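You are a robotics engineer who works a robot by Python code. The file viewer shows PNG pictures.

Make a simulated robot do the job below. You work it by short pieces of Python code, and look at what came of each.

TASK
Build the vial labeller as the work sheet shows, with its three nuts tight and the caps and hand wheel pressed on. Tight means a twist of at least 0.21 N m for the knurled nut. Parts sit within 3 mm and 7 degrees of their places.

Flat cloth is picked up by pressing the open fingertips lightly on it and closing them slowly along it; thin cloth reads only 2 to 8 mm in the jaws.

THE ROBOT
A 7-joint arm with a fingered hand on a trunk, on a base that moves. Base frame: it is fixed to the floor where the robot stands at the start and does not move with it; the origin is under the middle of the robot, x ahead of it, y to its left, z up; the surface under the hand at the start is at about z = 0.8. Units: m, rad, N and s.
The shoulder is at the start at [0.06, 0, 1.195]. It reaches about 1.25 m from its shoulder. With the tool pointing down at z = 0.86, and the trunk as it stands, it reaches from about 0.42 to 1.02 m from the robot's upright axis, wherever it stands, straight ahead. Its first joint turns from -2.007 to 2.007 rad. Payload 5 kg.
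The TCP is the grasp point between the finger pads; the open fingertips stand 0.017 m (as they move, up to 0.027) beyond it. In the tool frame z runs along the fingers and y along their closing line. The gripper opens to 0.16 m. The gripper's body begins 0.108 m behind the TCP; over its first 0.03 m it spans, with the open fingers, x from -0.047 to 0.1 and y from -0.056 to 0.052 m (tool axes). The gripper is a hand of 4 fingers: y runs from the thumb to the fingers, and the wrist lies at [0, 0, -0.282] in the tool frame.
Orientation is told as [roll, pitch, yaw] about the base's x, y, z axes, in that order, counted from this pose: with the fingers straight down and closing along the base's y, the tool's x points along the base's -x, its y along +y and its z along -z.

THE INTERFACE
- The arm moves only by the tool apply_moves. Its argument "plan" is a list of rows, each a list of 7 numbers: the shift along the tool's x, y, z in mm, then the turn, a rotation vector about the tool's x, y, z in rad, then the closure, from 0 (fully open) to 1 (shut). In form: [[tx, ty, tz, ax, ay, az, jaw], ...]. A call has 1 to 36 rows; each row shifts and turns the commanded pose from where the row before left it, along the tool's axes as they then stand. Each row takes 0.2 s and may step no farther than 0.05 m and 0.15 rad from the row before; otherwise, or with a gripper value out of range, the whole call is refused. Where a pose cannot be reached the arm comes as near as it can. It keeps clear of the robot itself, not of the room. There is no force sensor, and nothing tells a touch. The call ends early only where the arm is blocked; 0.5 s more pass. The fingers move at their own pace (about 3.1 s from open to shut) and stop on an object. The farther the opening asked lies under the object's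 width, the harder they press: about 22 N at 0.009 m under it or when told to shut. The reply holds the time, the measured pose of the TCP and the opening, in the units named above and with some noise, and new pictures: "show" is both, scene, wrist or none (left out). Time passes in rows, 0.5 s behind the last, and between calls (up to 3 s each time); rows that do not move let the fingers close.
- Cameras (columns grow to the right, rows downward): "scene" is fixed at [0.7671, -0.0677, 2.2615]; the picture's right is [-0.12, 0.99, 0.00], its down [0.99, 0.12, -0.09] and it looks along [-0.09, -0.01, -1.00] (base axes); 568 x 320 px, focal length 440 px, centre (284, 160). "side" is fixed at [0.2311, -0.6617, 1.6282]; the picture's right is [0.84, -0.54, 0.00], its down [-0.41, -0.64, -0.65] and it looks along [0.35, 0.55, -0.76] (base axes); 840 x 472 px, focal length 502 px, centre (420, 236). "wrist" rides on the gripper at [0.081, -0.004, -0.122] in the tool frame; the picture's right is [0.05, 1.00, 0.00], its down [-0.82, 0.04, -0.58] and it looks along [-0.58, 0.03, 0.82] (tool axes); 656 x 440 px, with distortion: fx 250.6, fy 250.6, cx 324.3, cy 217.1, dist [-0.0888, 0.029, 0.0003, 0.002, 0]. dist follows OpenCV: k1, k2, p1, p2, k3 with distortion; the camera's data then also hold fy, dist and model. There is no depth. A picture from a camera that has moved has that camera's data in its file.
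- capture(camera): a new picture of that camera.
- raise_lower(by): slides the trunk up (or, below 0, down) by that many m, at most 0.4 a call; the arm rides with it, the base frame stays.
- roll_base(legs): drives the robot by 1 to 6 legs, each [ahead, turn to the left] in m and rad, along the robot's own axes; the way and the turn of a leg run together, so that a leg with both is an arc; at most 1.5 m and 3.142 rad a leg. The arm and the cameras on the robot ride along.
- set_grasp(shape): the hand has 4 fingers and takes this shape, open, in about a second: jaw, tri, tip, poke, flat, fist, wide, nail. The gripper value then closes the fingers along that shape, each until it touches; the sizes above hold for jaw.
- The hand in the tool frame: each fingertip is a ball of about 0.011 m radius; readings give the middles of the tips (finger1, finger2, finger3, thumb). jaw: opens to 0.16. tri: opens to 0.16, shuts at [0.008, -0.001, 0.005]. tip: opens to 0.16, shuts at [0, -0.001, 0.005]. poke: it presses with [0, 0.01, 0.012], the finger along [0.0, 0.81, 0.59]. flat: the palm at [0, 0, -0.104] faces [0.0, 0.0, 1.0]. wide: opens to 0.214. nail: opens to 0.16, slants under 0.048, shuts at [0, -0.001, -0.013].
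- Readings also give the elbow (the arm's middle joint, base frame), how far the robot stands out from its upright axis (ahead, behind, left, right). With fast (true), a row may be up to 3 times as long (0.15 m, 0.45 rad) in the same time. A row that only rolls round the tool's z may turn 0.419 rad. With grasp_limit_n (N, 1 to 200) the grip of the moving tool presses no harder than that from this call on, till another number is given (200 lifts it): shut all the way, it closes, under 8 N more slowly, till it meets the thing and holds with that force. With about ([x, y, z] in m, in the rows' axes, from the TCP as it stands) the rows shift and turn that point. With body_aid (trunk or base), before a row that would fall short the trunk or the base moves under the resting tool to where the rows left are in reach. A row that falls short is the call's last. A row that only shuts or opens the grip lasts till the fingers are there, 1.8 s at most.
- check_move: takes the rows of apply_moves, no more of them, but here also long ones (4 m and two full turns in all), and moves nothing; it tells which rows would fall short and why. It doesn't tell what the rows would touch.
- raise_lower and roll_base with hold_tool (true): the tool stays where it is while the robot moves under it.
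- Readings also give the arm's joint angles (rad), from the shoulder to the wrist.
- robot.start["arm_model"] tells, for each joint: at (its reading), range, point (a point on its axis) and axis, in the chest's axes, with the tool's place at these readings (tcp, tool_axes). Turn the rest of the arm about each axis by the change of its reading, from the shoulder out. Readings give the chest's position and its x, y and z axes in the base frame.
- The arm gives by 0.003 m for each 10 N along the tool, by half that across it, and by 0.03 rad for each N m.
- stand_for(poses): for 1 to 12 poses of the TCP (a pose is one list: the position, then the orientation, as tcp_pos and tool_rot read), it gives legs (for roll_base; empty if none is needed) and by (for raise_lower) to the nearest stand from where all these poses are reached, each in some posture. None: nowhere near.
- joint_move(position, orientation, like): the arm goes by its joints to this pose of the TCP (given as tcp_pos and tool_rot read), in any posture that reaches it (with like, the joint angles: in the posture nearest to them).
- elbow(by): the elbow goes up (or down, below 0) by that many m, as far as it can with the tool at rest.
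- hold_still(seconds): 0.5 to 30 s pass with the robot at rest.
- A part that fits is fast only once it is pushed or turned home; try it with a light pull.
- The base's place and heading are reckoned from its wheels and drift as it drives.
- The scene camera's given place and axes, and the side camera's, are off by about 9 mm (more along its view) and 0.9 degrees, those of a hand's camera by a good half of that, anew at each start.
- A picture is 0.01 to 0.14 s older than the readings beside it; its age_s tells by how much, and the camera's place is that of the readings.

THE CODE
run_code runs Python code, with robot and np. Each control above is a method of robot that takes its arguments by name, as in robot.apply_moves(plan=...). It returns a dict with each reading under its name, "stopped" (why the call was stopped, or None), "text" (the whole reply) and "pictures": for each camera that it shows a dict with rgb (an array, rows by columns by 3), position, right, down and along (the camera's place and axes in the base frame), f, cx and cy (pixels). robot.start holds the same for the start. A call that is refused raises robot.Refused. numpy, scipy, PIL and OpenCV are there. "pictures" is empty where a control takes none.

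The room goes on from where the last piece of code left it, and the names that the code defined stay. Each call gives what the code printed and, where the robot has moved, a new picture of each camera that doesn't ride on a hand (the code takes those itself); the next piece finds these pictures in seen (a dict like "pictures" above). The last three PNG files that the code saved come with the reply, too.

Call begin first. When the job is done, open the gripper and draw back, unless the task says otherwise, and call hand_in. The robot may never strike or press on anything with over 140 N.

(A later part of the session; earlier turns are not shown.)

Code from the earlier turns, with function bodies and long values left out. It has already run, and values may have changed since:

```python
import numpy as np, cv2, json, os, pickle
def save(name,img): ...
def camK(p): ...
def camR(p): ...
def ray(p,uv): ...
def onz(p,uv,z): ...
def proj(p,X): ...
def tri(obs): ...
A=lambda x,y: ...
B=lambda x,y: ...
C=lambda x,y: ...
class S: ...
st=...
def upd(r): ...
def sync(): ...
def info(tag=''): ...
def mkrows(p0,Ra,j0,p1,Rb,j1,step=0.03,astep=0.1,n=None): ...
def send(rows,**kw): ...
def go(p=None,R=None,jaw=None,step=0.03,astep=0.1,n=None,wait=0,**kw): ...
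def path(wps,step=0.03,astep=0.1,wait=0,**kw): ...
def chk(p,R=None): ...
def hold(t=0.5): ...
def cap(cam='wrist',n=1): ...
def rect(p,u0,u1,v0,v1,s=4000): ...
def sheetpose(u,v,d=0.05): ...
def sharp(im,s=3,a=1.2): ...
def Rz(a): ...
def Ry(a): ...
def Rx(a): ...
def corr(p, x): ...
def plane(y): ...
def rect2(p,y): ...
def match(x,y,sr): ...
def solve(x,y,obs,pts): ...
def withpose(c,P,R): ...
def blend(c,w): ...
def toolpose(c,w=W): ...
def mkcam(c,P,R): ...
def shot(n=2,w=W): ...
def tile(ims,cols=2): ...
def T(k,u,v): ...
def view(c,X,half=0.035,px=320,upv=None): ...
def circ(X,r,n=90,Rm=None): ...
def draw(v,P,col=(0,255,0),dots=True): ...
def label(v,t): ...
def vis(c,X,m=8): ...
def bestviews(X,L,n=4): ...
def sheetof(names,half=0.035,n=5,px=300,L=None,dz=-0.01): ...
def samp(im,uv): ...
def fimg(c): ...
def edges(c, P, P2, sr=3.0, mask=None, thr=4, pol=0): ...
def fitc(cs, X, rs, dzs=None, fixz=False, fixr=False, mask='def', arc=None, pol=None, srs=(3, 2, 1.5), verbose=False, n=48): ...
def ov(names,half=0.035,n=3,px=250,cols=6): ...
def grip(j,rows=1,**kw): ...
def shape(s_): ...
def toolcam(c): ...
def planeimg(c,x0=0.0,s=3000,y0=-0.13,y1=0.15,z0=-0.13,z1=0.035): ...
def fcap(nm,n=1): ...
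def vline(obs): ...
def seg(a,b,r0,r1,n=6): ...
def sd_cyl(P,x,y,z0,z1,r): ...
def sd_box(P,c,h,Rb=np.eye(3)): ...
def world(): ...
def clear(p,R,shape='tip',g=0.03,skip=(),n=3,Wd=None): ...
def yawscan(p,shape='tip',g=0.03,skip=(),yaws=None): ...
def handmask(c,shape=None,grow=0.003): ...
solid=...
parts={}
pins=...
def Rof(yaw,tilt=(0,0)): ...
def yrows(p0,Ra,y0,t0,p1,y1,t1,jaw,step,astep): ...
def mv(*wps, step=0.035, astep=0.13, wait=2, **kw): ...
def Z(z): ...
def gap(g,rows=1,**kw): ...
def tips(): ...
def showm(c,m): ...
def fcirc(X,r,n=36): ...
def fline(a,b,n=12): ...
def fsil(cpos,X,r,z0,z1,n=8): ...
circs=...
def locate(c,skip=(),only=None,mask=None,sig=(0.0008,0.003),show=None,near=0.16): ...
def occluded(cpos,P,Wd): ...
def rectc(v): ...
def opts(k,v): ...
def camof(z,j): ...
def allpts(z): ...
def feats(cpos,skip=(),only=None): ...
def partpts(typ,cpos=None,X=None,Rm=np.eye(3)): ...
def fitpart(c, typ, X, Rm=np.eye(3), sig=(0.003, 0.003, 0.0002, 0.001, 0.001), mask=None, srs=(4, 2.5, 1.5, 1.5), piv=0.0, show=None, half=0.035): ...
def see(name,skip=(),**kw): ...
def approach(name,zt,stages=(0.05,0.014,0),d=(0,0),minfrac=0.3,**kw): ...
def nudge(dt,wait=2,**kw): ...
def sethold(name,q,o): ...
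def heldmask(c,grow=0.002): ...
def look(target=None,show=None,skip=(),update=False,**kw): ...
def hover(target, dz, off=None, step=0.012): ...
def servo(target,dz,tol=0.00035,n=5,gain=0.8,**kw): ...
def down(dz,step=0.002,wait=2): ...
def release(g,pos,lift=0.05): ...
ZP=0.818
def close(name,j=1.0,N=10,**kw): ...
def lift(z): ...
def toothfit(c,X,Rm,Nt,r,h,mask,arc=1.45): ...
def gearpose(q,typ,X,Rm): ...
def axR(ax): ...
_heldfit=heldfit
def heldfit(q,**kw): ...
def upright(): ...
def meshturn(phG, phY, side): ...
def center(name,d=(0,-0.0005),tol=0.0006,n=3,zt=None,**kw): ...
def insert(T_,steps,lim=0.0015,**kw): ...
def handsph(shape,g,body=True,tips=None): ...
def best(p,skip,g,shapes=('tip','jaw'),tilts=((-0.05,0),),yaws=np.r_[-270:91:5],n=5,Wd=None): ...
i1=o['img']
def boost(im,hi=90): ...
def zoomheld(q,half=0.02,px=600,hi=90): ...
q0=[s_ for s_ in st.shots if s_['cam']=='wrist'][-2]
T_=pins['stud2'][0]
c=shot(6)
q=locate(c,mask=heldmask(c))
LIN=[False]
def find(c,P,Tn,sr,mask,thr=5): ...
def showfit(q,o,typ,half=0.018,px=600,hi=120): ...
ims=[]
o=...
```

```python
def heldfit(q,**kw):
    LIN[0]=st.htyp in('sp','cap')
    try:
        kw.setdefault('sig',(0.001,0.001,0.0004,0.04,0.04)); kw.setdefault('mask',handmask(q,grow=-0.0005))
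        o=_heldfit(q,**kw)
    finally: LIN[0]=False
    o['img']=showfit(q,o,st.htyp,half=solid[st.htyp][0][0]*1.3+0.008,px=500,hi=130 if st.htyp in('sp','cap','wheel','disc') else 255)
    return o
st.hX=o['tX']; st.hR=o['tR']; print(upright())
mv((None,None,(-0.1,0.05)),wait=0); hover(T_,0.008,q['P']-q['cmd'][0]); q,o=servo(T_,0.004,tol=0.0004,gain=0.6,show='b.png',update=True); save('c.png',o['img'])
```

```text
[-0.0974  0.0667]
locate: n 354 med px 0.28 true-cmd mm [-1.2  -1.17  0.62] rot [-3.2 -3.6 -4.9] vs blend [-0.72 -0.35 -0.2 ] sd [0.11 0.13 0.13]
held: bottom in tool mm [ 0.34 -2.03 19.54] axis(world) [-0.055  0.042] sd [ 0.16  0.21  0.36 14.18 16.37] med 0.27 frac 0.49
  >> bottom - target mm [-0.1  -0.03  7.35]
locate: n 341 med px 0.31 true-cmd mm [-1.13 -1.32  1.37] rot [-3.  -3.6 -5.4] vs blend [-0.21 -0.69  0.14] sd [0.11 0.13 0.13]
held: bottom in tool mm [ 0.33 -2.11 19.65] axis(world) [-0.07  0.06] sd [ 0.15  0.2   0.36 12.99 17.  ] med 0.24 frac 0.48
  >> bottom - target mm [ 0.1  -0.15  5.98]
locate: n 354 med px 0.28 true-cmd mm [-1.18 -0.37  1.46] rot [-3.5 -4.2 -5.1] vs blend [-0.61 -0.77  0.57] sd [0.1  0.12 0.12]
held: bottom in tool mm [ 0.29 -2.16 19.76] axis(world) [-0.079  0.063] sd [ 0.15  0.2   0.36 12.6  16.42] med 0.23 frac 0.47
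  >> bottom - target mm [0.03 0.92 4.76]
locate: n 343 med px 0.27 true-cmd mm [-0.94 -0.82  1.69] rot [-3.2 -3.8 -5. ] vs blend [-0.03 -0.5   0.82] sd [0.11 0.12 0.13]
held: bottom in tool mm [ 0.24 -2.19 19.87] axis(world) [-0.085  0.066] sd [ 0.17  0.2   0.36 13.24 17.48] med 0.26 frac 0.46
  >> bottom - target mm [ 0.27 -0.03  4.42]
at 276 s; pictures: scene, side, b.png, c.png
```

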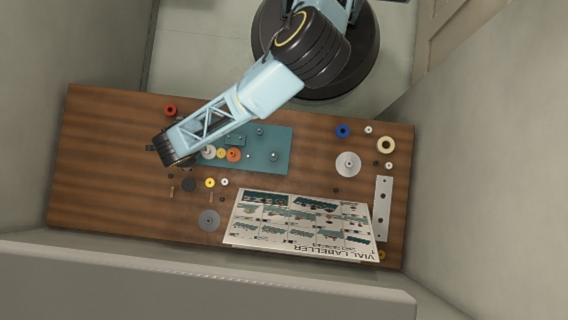

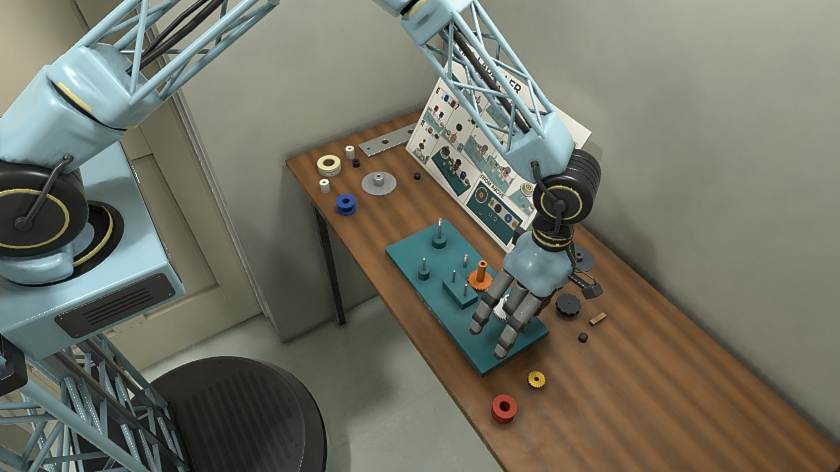

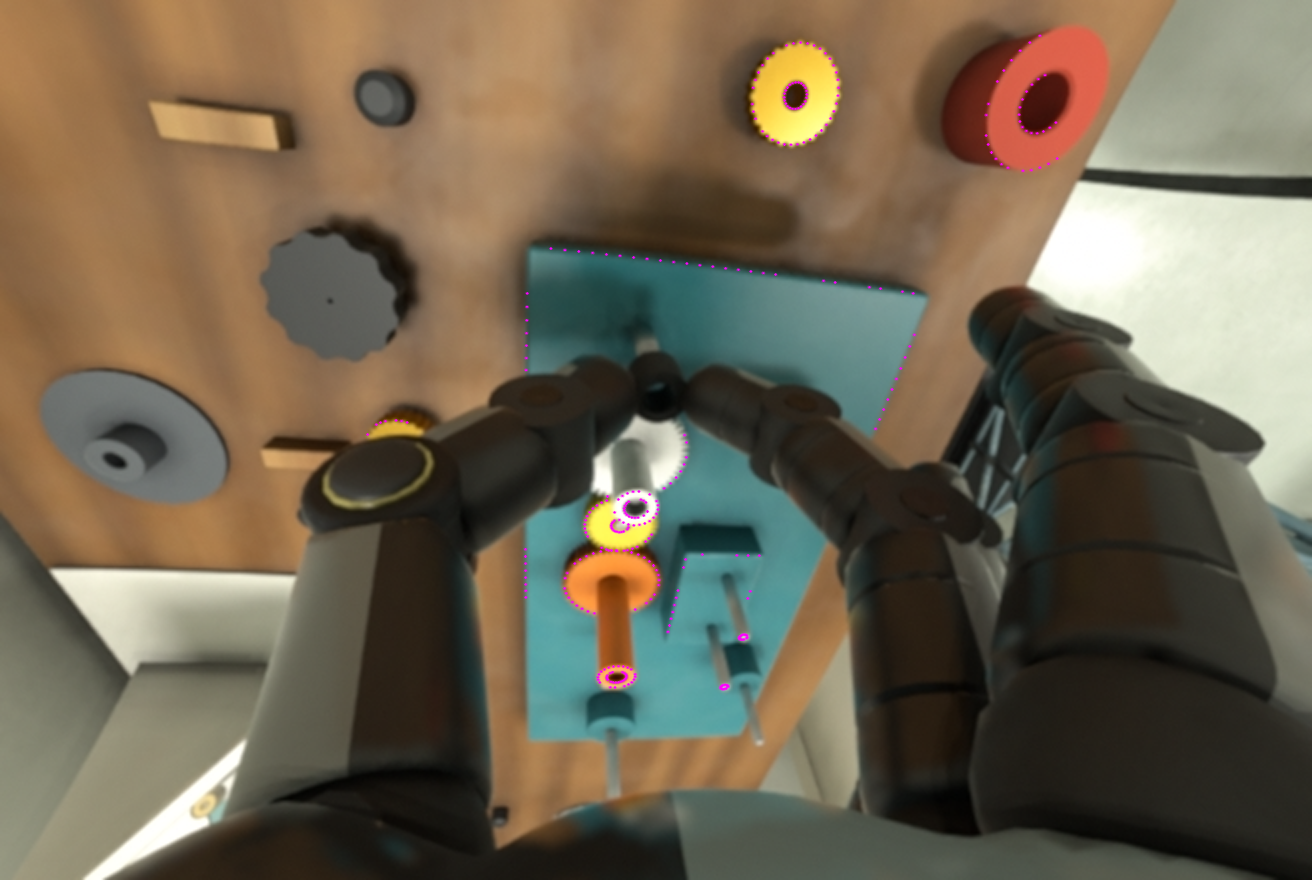

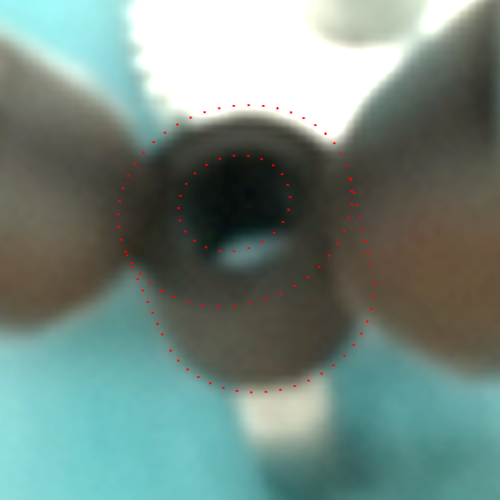

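```python
q,o=insert(T_,(0.005,0.003,0.004),lim=0.002,update=True)
```

```text
locate: n 347 med px 0.31 true-cmd mm [-0.43 -1.08  1.47] rot [-2.6 -3.7 -5. ] vs blend [-0.16 -0.59  0.51] sd [0.1  0.12 0.13]
held: bottom in tool mm [ 0.37 -1.34 19.92] axis(world) [-0.018  0.087] sd [ 0.18  0.25  0.37 18.57 18.58] med 0.32 frac 0.33
  >> bottom - target mm [-0.06 -0.48 -0.76]
locate: n 329 med px 0.29 true-cmd mm [-0.96 -1.16  1.66] rot [-3.2 -4.8 -4.8] vs blend [-0.87 -0.45  0.54] sd [0.1  0.11 0.12]
held: bottom in tool mm [-0.   -1.2  19.91] axis(world) [0.004 0.081] sd [ 0.19  0.2   0.36 13.1  17.78] med 0.24 frac 0.44
  >> bottom - target mm [-0.75 -0.21 -3.57]
locate: n 332 med px 0.32 true-cmd mm [-0.69 -1.19  1.42] rot [-2.4 -4.6 -5.1] vs blend [-0.23 -0.6   0.26] sd [0.09 0.11 0.12]
held: bottom in tool mm [-0.13 -0.64 19.82] axis(world) [0.073 0.062] sd [ 0.2   0.21  0.36 13.8  17.15] med 0.41 frac 0.40
  >> bottom - target mm [-1.04 -0.14 -7.67]
at 279 s; pictures: scene, side, a.png
```

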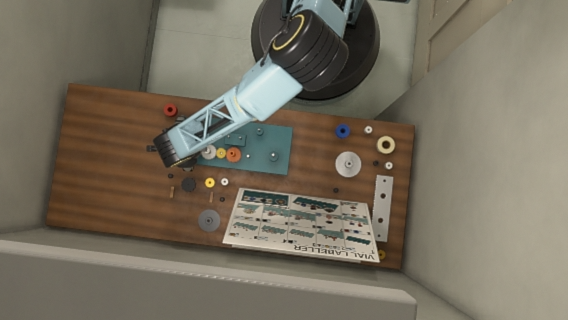

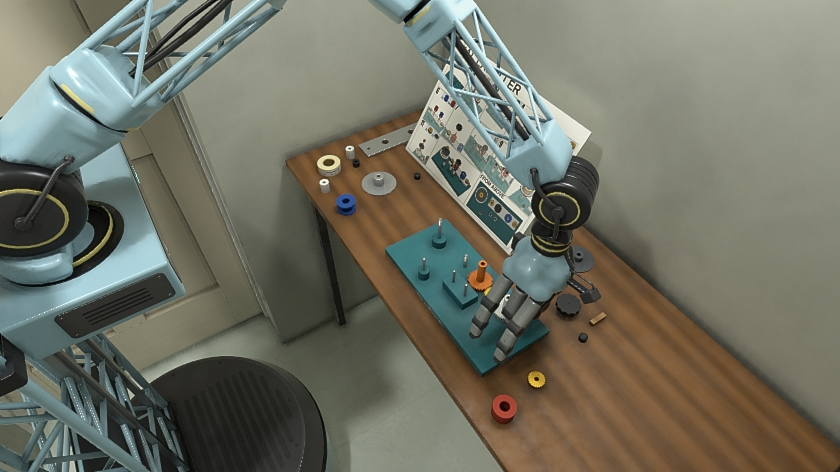

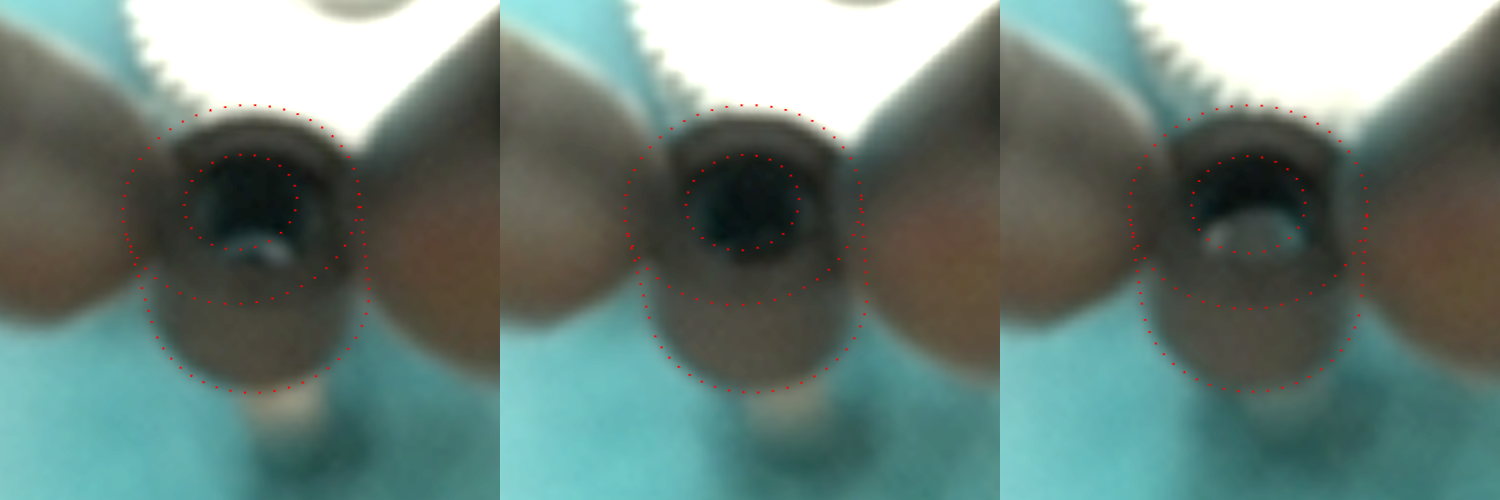

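```python
mv((st.p+[0.0003,0,-0.006],None,(-0.06,0.0),0.003),wait=2); q,o=look(T_,update=True)
q,o=insert(T_,(0.01,o['X'][2]-0.01-ZP-0.0015),lim=0.0025,update=True); print(o['X'])
release(0.028,[*T_[:2],ZP],0.045); mv((None,None,(0,0)))
q,o=see('sp2',sig=(0.0003,0.0003,0.003,0.01,0.01),show='b.png')
```

```text
locate: n 313 med px 0.38 true-cmd mm [-1.06 -0.96  1.09] rot [-5.5 -3.5 -4.7] vs blend [-0.32 -0.58  0.08] sd [0.09 0.1  0.12]
held: bottom in tool mm [ 0.05 -0.47 19.74] axis(world) [-0.019  0.045] sd [ 0.15  0.27  0.38 18.59 16.95] med 0.21 frac 0.30
  >> bottom - target mm [ -0.57   0.89 -13.96]
locate: n 297 med px 0.37 true-cmd mm [-1.1  -0.97  0.72] rot [-5.6 -4.  -3.9] vs blend [-0.77 -0.11  0.36] sd [0.08 0.09 0.11]
held: bottom in tool mm [ 0.64 -0.72 19.71] axis(world) [-0.104  0.062] sd [ 0.18  0.26  0.37 18.62 18.08] med 0.42 frac 0.24
  >> bottom - target mm [ -0.3    0.32 -24.31]
locate: n 289 med px 0.40 true-cmd mm [-1.07 -1.48  0.66] rot [-4.9 -4.2 -4.3] vs blend [-0.81 -0.55  0.04] sd [0.07 0.07 0.1 ]
held: bottom in tool mm [ 0.45  0.62 19.77] axis(world) [-0.069  0.099] sd [ 0.14  0.27  0.38 21.96 16.34] med 0.32 frac 0.26
  >> bottom - target mm [ -1.62  -0.11 -34.6 ]
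[ 0.654  -0.3695  0.8191]
locate: n 354 med px 0.33 true-cmd mm [-0.31 -0.55  0.48] rot [-6.3 -2.2 -3.3] vs blend [ 0.34 -0.29 -0.36] sd [0.12 0.12 0.13]
sp2 seen at [ 0.6557 -0.3693  0.816 ] moved mm [0.07 0.02] med 0.21 n 70/110 frac 0.57
at 286 s; pictures: scene, side, a.png, b.png
```

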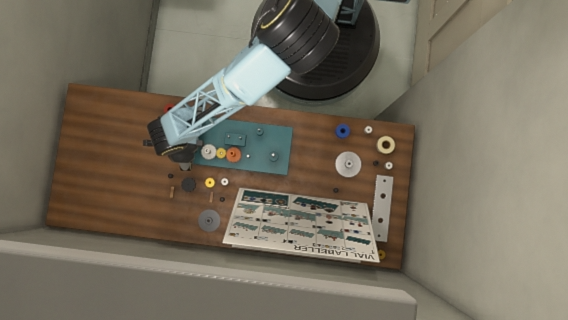

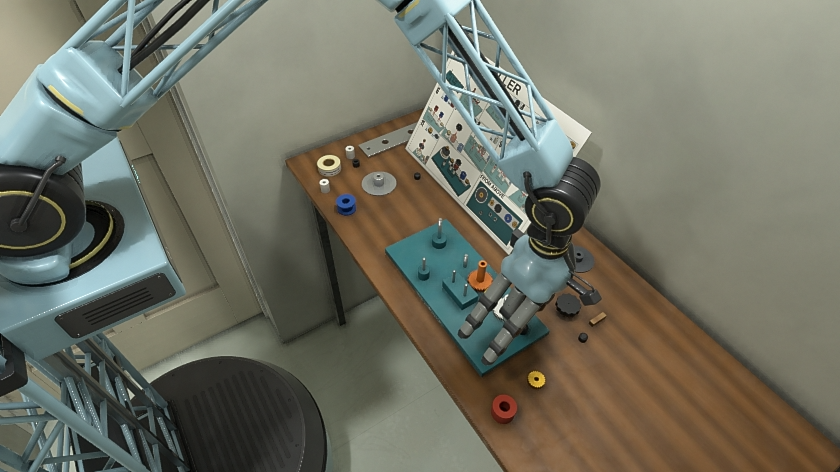

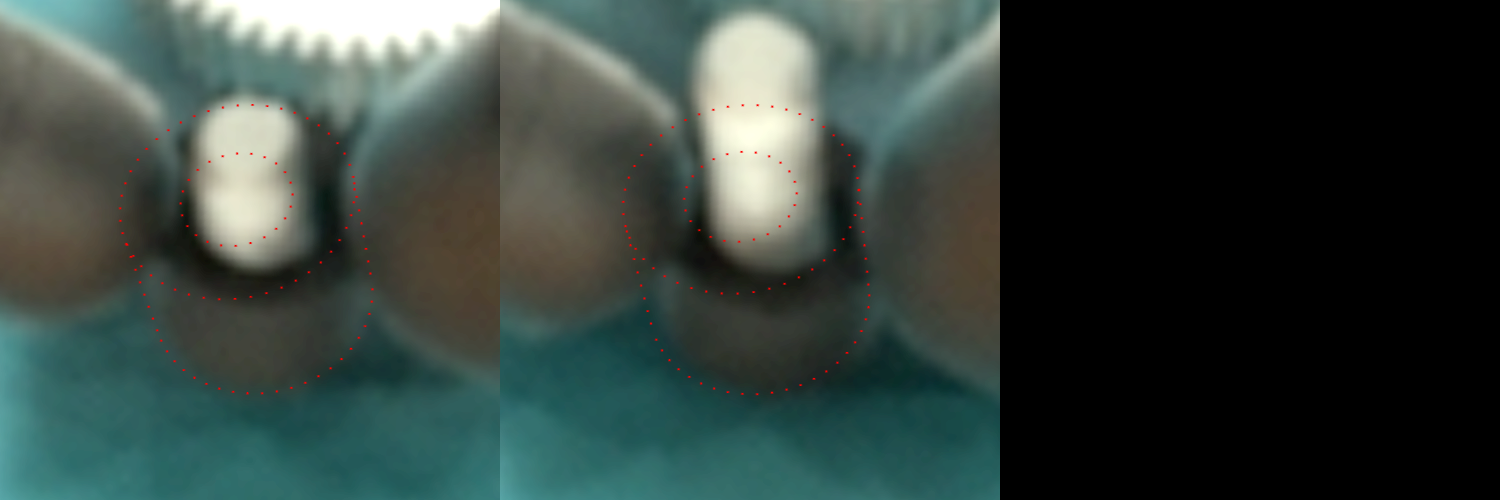

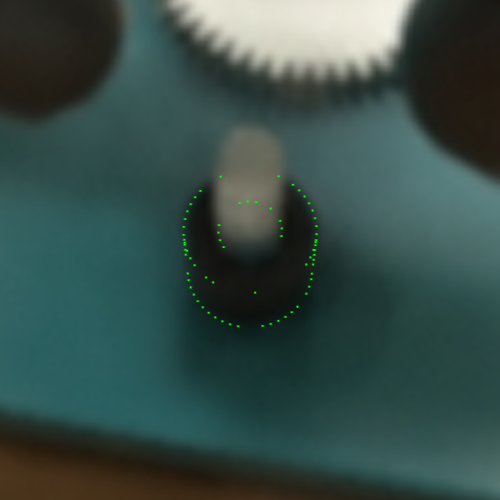

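```python
X=parts['sp1'][0]
for yw in(-75,-70,-65,-60,-55): print(yw,clear(X+[0,0,0.019],Rof(np.radians(yw),(-0.055,0)),'tip',0.027,('sp1','table'),4))
gap(0.027)
mv(Z(0.96),([0.62,-0.1,0.97],-140),([X[0],X[1]-0.05,0.95],-65,(-0.055,0)),([X[0],X[1],0.89],)); print(st.r['elbow'],st.r['joint angles'])
q,o=approach('sp1',0.8192,stages=(0.045,0.016,0))
q,o=center('sp1',zt=0.819); print(st.r['elbow'])
```

```text
-75 [(-0.4, 'bridge'), (4.5, 'roll.0'), (15.4, 'rol2.0'), (17.3, 'sheet')]
-70 [(-0.4, 'bridge'), (6.8, 'roll.0'), (13.4, 'rol2.0'), (26.0, 'sheet')]
-65 [(-0.4, 'bridge'), (9.2, 'roll.0'), (11.3, 'rol2.0'), (31.0, 'wallL')]
-60 [(-0.4, 'bridge'), (9.2, 'rol2.0'), (11.8, 'roll.0'), (22.6, 'wallL')]
-55 [(-0.4, 'bridge'), (6.8, 'rol2.0'), (14.3, 'roll.0'), (14.9, 'wallL')]
[0.3868, 0.102, 1.5583] [-0.291, 0.672, 0.112, 1.99, -0.164, 0.429, 0.093]
locate: n 250 med px 0.23 true-cmd mm [1.6  0.13 0.33] rot [-0.2 -2.1 -4.4] vs blend [0.43 0.05 0.39] sd [0.12 0.1  0.19]
sp1 seen at [0.6257 0.2288 0.8001] moved mm [-0.05  0.4 ] med 0.18 n 97/110 frac 0.78
  part in tool frame mm [ 0.99 -5.04 64.29]
locate: n 227 med px 0.21 true-cmd mm [ 2.46 -0.45  0.35] rot [ 1.8 -2.9 -3.8] vs blend [0.68 0.21 0.46] sd [0.07 0.08 0.15]
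sp1 seen at [0.6257 0.2289 0.8   ] moved mm [-0.09  0.48] med 0.18 n 91/110 frac 0.72
  part in tool frame mm [ 0.97 -2.59 35.1 ]
locate: n 225 med px 0.22 true-cmd mm [ 1.58 -0.32  1.65] rot [ 0.8 -1.  -3.4] vs blend [0.27 0.14 0.65] sd [0.06 0.07 0.13]
sp1 seen at [0.6256 0.2289 0.8   ] moved mm [-0.19  0.51] med 0.20 n 91/110 frac 0.70
  part in tool frame mm [-0.43 -0.49 20.46]
locate: n 218 med px 0.22 true-cmd mm [ 1.58 -0.34  1.64] rot [ 1.  -1.1 -3.4] vs blend [0.28 0.12 0.64] sd [0.06 0.07 0.13]
sp1 seen at [0.6256 0.2289 0.8001] moved mm [-0.01 -0.02] med 0.21 n 86/110 frac 0.65
  part off the pinch (tool mm) [-0.42  0.79  1.54] tcp z 0.8205
locate: n 224 med px 0.22 true-cmd mm [ 1.06 -0.23  2.6 ] rot [-0.9  2.6 -3.4] vs blend [0.15 0.44 1.09] sd [0.06 0.08 0.13]
sp1 seen at [0.6256 0.2289 0.8001] moved mm [0.04 0.04] med 0.21 n 91/110 frac 0.67
  part off the pinch (tool mm) [-0.37  0.63  1.29] tcp z 0.8203
locate: n 220 med px 0.21 true-cmd mm [ 0.43 -0.2   3.5 ] rot [-1.3  3.9 -3.3] vs blend [-0.09  0.01  1.44] sd [0.06 0.08 0.13]
sp1 seen at [0.6256 0.2289 0.8001] moved mm [0.02 0.02] med 0.19 n 89/110 frac 0.66
  part off the pinch (tool mm) [-0.37  0.63  1.18] tcp z 0.8201
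[0.4257, 0.1211, 1.5145]
at 300 s; pictures: scene, side, a.png, b.png
```

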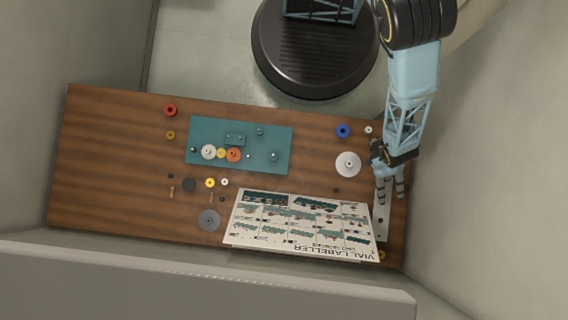

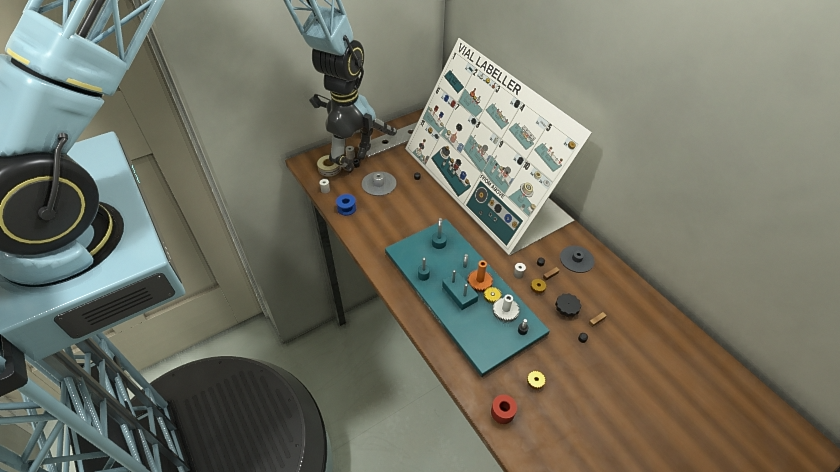

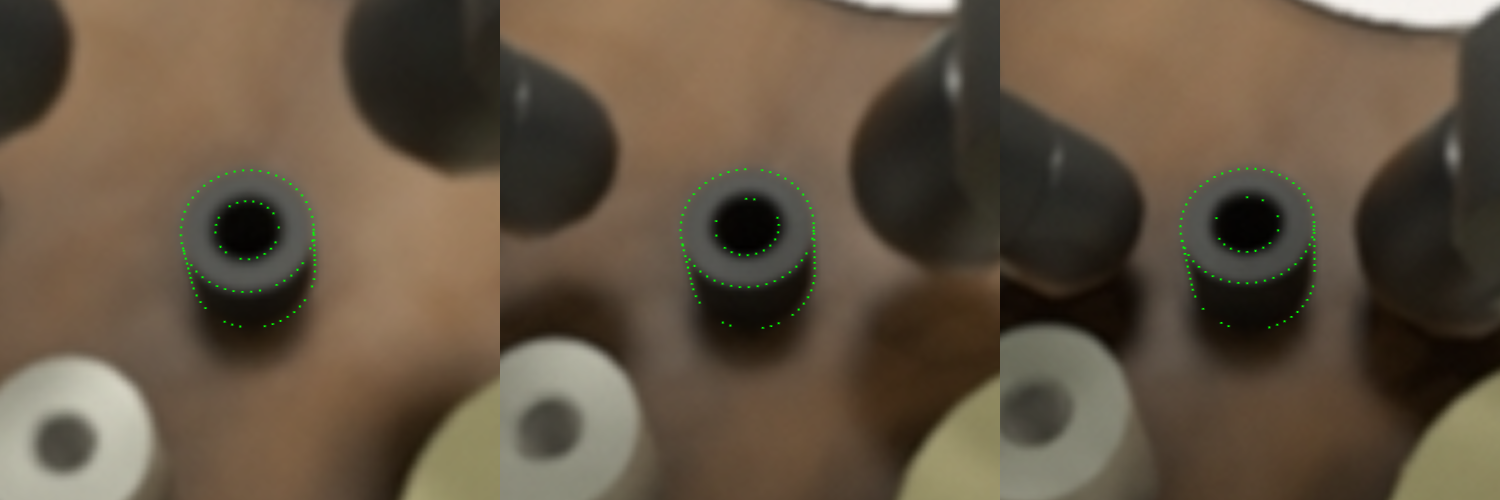

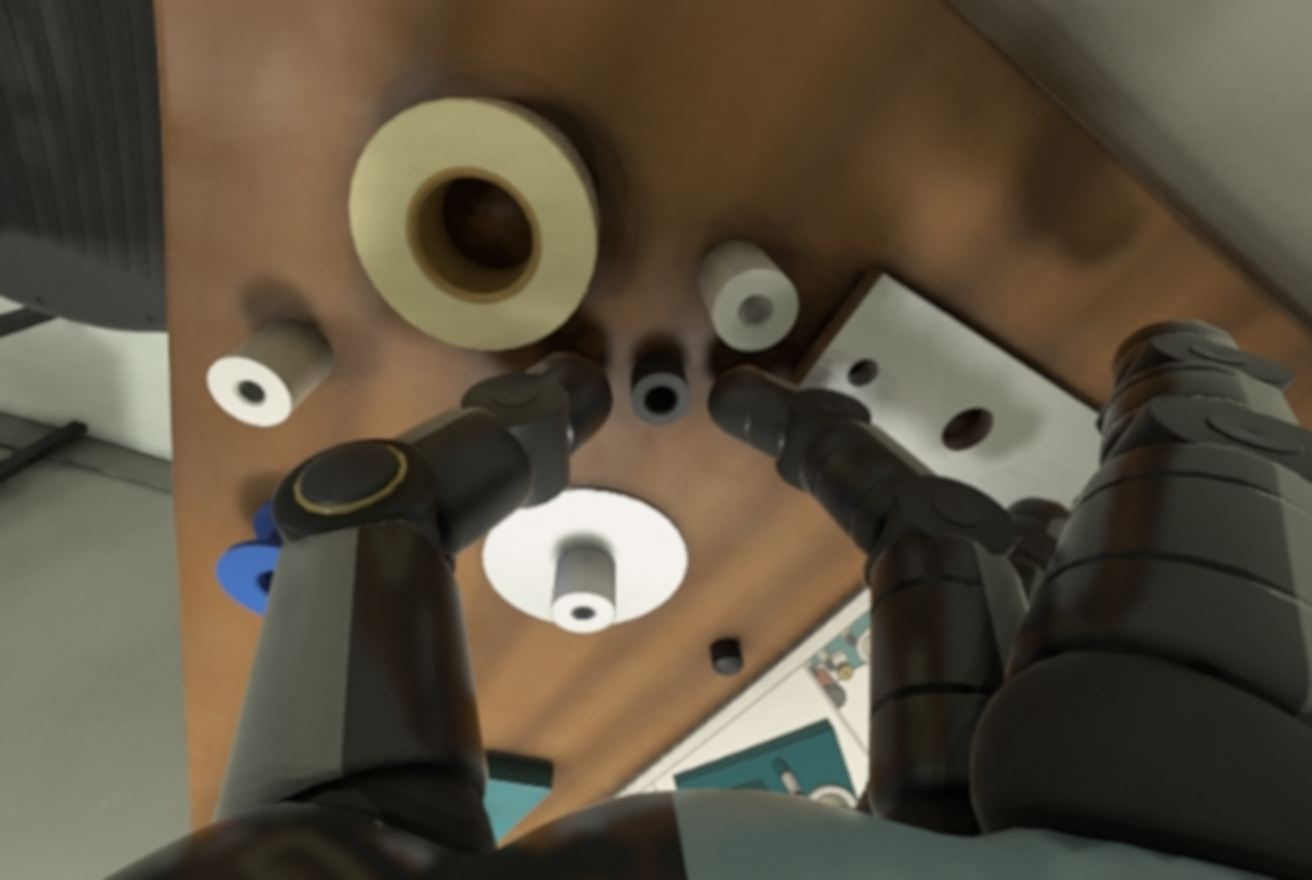

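```python
mv((st.p+[0,0,0.0017],None,(-0.04,0)),wait=2)
q,o=close('sp1',N=6); i1=o['img']; print(q['P'])
q,o=lift(0.87); i2=o['img']
T_=pins['stud1'][0]
mv(([0.62,0.2,0.96],),([T_[0],T_[1],0.95],-125),step=0.03); print(st.r['elbow'],st.r['joint angles'])
hover(T_,0.035); q,o=look(T_,sig=(0.001,0.001,0.0004,0.1,0.1),show='b.png'); print(o['tR'][:,2])
save('a.png',tile([i1,i2,o['img']],3))
```

```text
gap 0.0138 [[29.7, 103.9, -0.4], [-0.1, 17.1, 5.7], [-30.5, 106.2, -0.8], [-0.3, -18.3, 4.3]]
locate: n 222 med px 0.26 true-cmd mm [ 1.19 -0.09  1.2 ] rot [ 2.6  1.3 -4.1] vs blend [0.21 0.12 0.73] sd [0.06 0.08 0.14]
sp1 seen at [0.6264 0.2293 0.8001] moved mm [0.77 0.36] med 0.30 n 45/110 frac 0.35
  part in tool [-0.22 -0.26 19.5 ]
[0.6258 0.2292 0.8195]
gap 0.0133 [[29.2, 96.0, 3.7], [-0.1, 17.1, 5.7], [-29.9, 97.3, 3.9], [0.3, -17.9, 3.7]]
locate: n 212 med px 0.21 true-cmd mm [ 2.15 -0.33  1.54] rot [ 2.2 -1.2 -3.7] vs blend [ 1.2  -0.54  0.07] sd [0.13 0.12 0.21]
held: bottom in tool mm [-0.36 -0.14 19.44] axis(world) [ 0.006 -0.01 ] sd [ 0.18  0.19  0.36 11.79 14.21] med 0.12 frac 0.43
[0.3677, -0.0706, 1.5825] [0.201, 0.597, -0.127, 1.937, 0.11, 0.572, 0.218]
locate: n 343 med px 0.22 true-cmd mm [ 0.48 -0.76  1.65] rot [-2.1 -3.2 -3.5] vs blend [ 0.05 -0.19  0.51] sd [0.11 0.11 0.11]
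held: bottom in tool mm [-0.12 -0.05 19.43] axis(world) [-0.06  -0.036] sd [ 0.19  0.26  0.37 20.55 17.83] med 0.27 frac 0.41
  >> bottom - target mm [ 0.76 -0.84 36.72]
[-0.0645  0.0154 -0.9978]
at 310 s; pictures: scene, side, b.png, a.png
```

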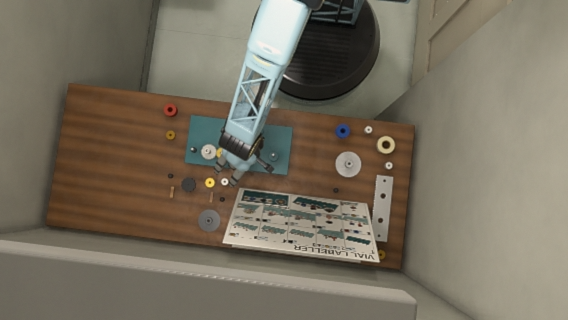

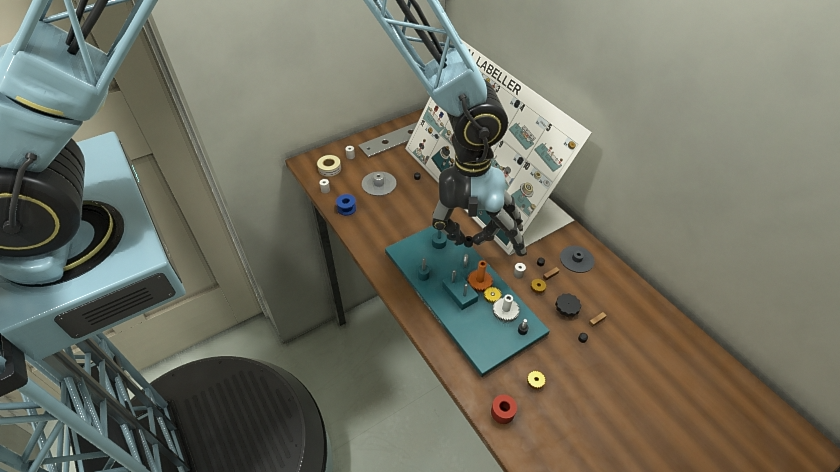

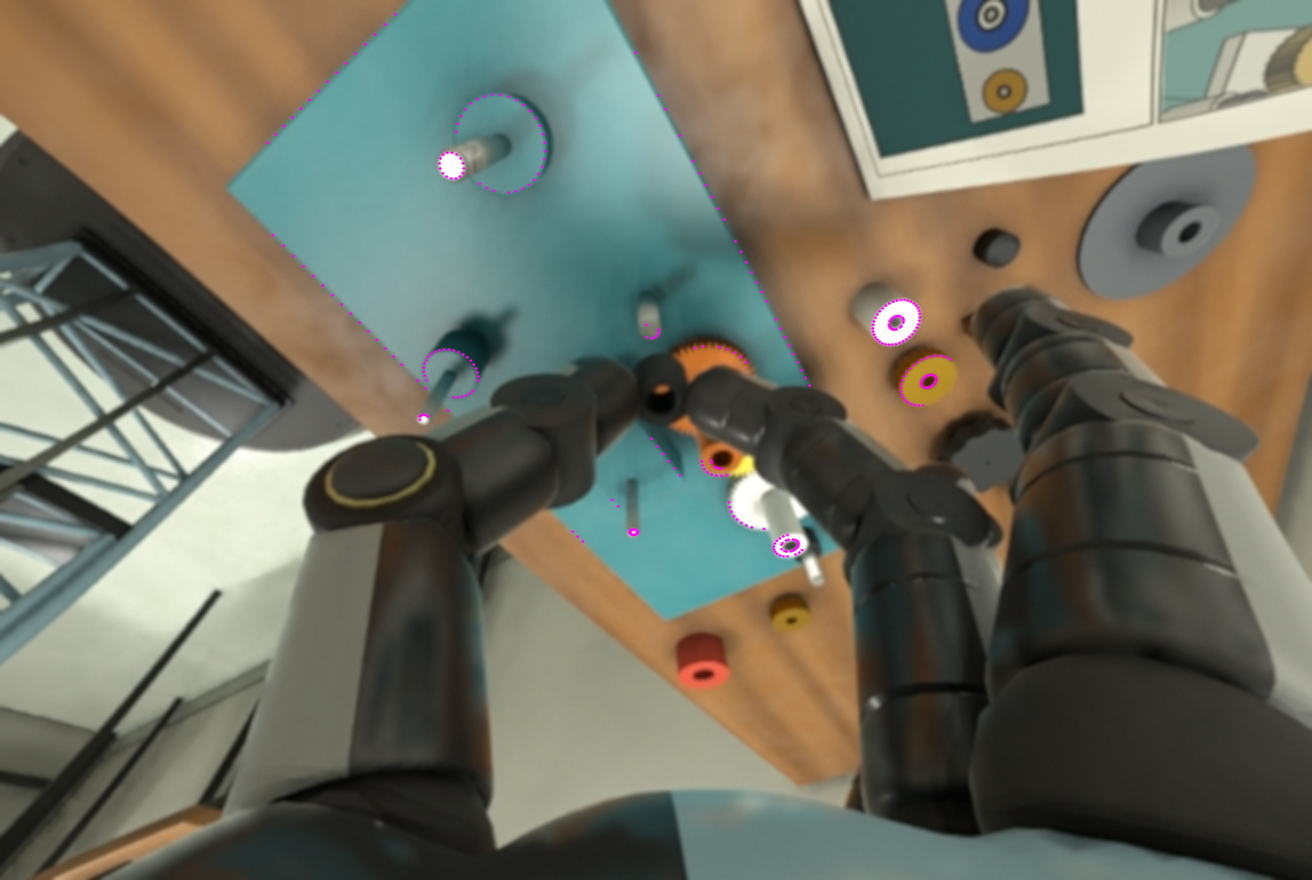

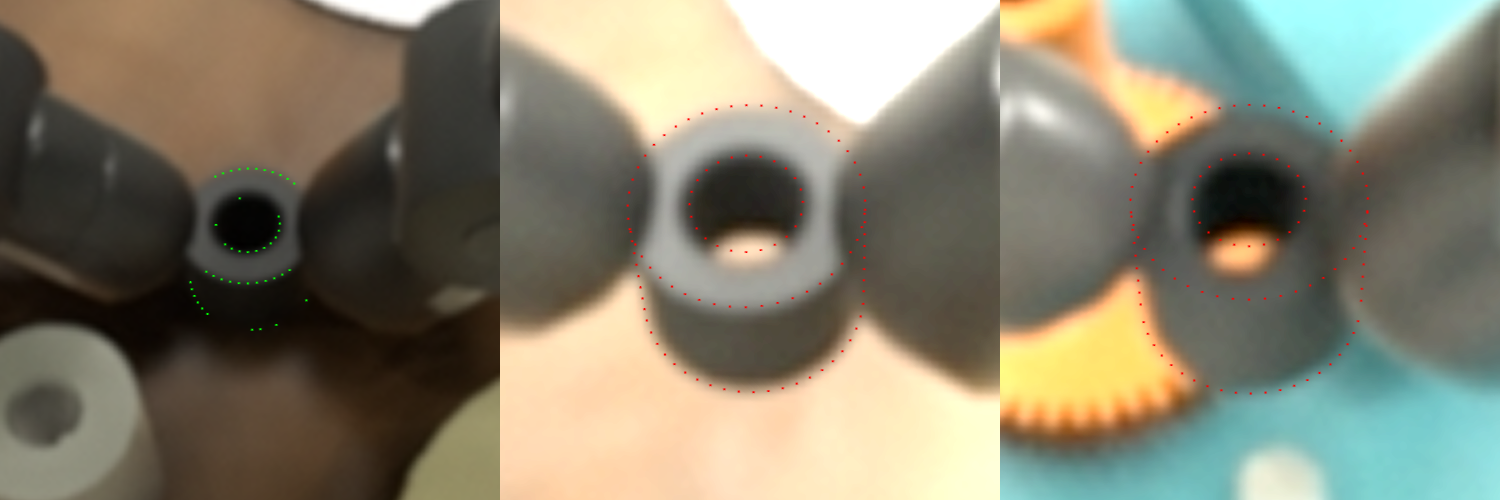

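```python
circs['sp']=[(.009,.014),(.0047,.014)]
hover(T_,0.007,q['P']-q['cmd'][0]); q,o=servo(T_,0.004,tol=0.0005,gain=0.6); save('c.png',o['img'])
q,o=insert(T_,(0.005,0.003,0.004),lim=0.002)
```

```text
locate: n 312 med px 0.29 true-cmd mm [ 0.5  -1.29  1.41] rot [-2.  -3.7 -3.7] vs blend [-0.65 -0.38  0.51] sd [0.07 0.07 0.08]
held: bottom in tool mm [-0.35 -0.29 19.58] axis(world) [-0.009 -0.024] sd [ 0.17  0.22  0.36 14.98 15.06] med 0.28 frac 0.50
  >> bottom - target mm [-0.02 -0.66  6.68]
locate: n 307 med px 0.28 true-cmd mm [ 0.35 -0.52  2.04] rot [-2.1 -4.2 -3.8] vs blend [0.34 0.31 0.89] sd [0.07 0.07 0.08]
held: bottom in tool mm [-0.39 -0.32 19.53] axis(world) [-0.007 -0.026] sd [ 0.17  0.22  0.36 14.98 15.93] med 0.30 frac 0.45
  >> bottom - target mm [-0.18  0.49  5.75]
locate: n 314 med px 0.29 true-cmd mm [ 0.3  -0.29  1.84] rot [-1.7 -3.8 -3.9] vs blend [0.57 0.32 0.46] sd [0.07 0.08 0.08]
held: bottom in tool mm [-0.36 -0.27 19.57] axis(world) [-0.018 -0.028] sd [ 0.17  0.22  0.36 14.95 15.39] med 0.23 frac 0.48
  >> bottom - target mm [-0.08  0.43  4.47]
locate: n 294 med px 0.28 true-cmd mm [ 0.47 -0.95  0.83] rot [-1.7 -4.8 -4.1] vs blend [-0.27 -0.77  0.19] sd [0.06 0.07 0.08]
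held: bottom in tool mm [-0.36 -0.14 19.51] axis(world) [-0.034 -0.007] sd [ 0.17  0.23  0.36 14.84 16.15] med 0.19 frac 0.48
  >> bottom - target mm [ 0.22 -0.31 -1.47]
locate: n 278 med px 0.28 true-cmd mm [ 0.49 -0.96  1.25] rot [-2.3 -3.6 -3.9] vs blend [-0.14  0.15  0.8 ] sd [0.06 0.07 0.08]
held: bottom in tool mm [-0.5  -0.13 19.53] axis(world) [-0.002  0.011] sd [ 0.17  0.23  0.36 14.28 15.05] med 0.21 frac 0.45
  >> bottom - target mm [ 0.13 -0.44 -4.07]
locate: n 279 med px 0.26 true-cmd mm [0.75 0.06 1.27] rot [-2.3 -3.6 -3.5] vs blend [ 0.28 -0.22  0.4 ] sd [0.06 0.06 0.08]
held: bottom in tool mm [-0.45 -0.06 19.42] axis(world) [-0.025  0.011] sd [ 0.18  0.22  0.36 13.83 16.03] med 0.31 frac 0.47
  >> bottom - target mm [ 0.48  0.57 -7.94]
at 316 s; pictures: scene, side, c.png, a.png
```

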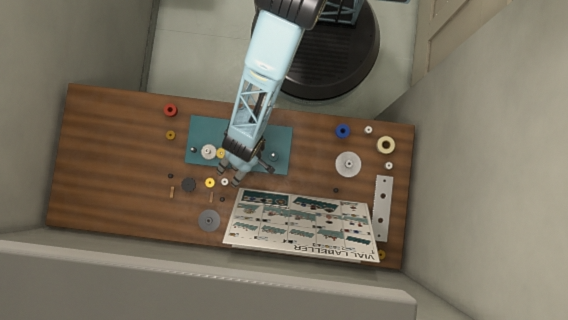

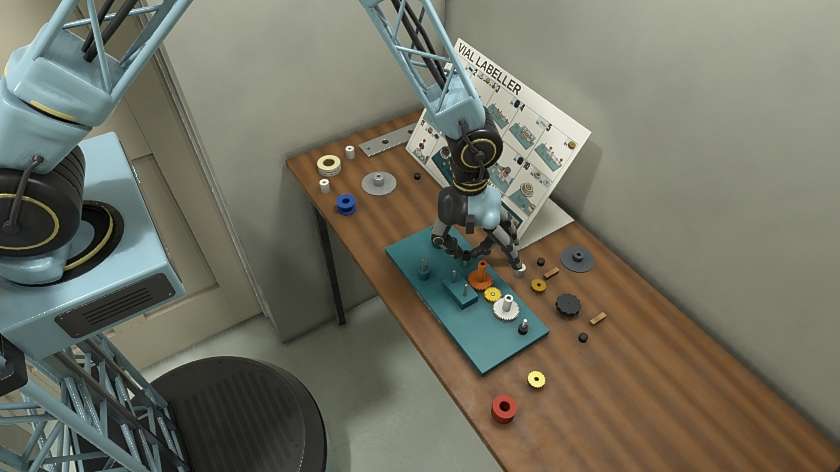

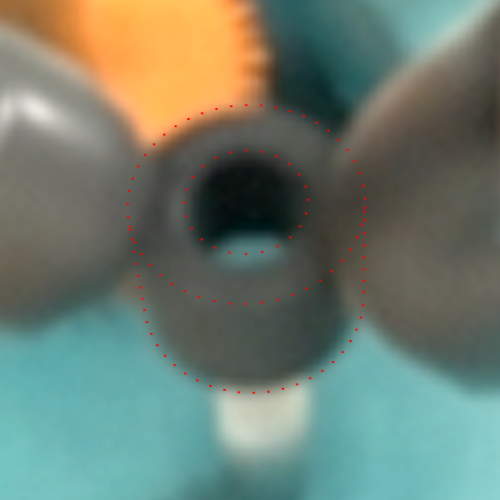

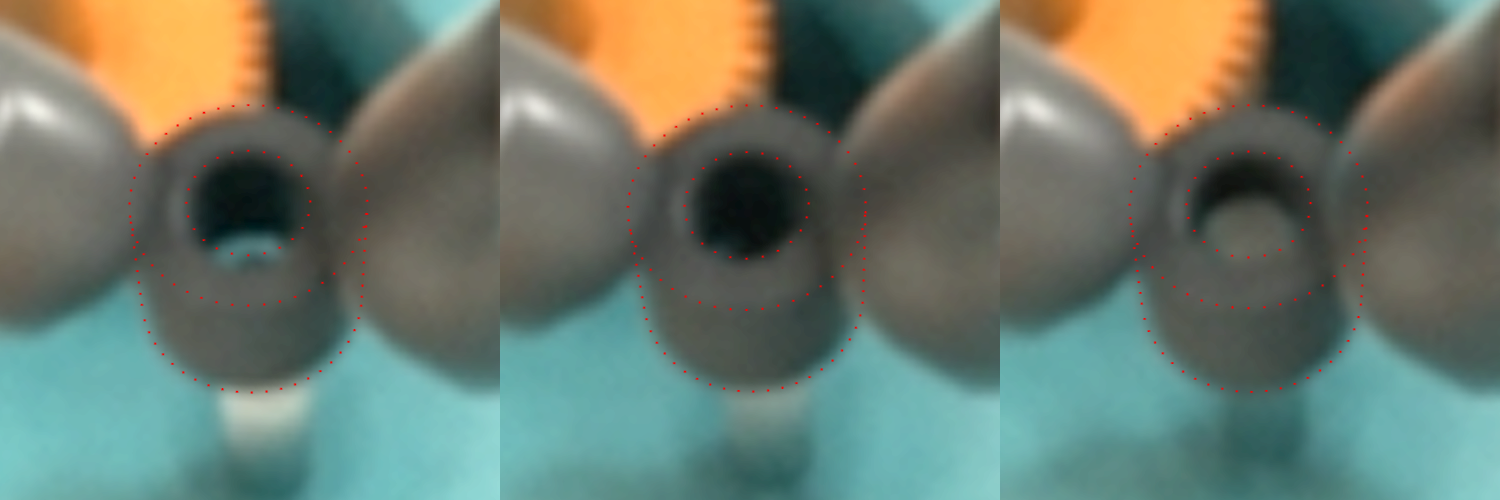

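```python
down(o['X'][2]-ZP-0.004,0.004); q,o=look(T_); print(o['X'])
release(0.024,[*T_[:2],ZP],0.06)
mv(Z(0.94),([0.62,-0.275,0.94],0,(0,0)),wait=3); c=shot(3); q=locate(c,show='a.png',near=0.25)
onplate=('plate','block','ped1','ped2','post','stud1','stud2','pinA','pinB','pinC','gearO','gearY','gearW','sp1','sp2')
qa=locate(c,only=onplate,near=0.3); qb=locate(c,skip=onplate,near=0.3)
save('b.png',tile([view(q,parts[k][0]+[0,0,0.015],0.03,500)['rgb'] for k in('sp1','sp2')]))
```

```text
locate: n 221 med px 0.27 true-cmd mm [ 0.49 -0.82  1.74] rot [-2.1 -3.5 -3.5] vs blend [ 0.54 -0.33  0.61] sd [0.06 0.05 0.08]
held: bottom in tool mm [ 0.3  -0.33 19.54] axis(world) [-0.017 -0.016] sd [ 0.16  0.25  0.38 23.69 15.17] med 0.43 frac 0.21
  >> bottom - target mm [  0.43   0.46 -31.31]
[ 0.6567 -0.1888  0.8223]
locate: n 621 med px 0.21 true-cmd mm [-0.66  0.7   1.07] rot [-1.5 -2.1 -5.1] vs blend [-0.45  0.23 -0.11] sd [0.12 0.14 0.09]
locate: n 383 med px 0.23 true-cmd mm [-0.56  0.62  0.94] rot [-0.9 -1.8 -4.5] vs blend [-0.35  0.16 -0.24] sd [0.19 0.16 0.13]
locate: n 305 med px 0.17 true-cmd mm [-0.44  0.49  1.51] rot [ 0.5  0.4 -5.2] vs blend [-0.23  0.03  0.32] sd [0.25 0.35 0.25]
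at 326 s; pictures: scene, side, a.png, b.png
```

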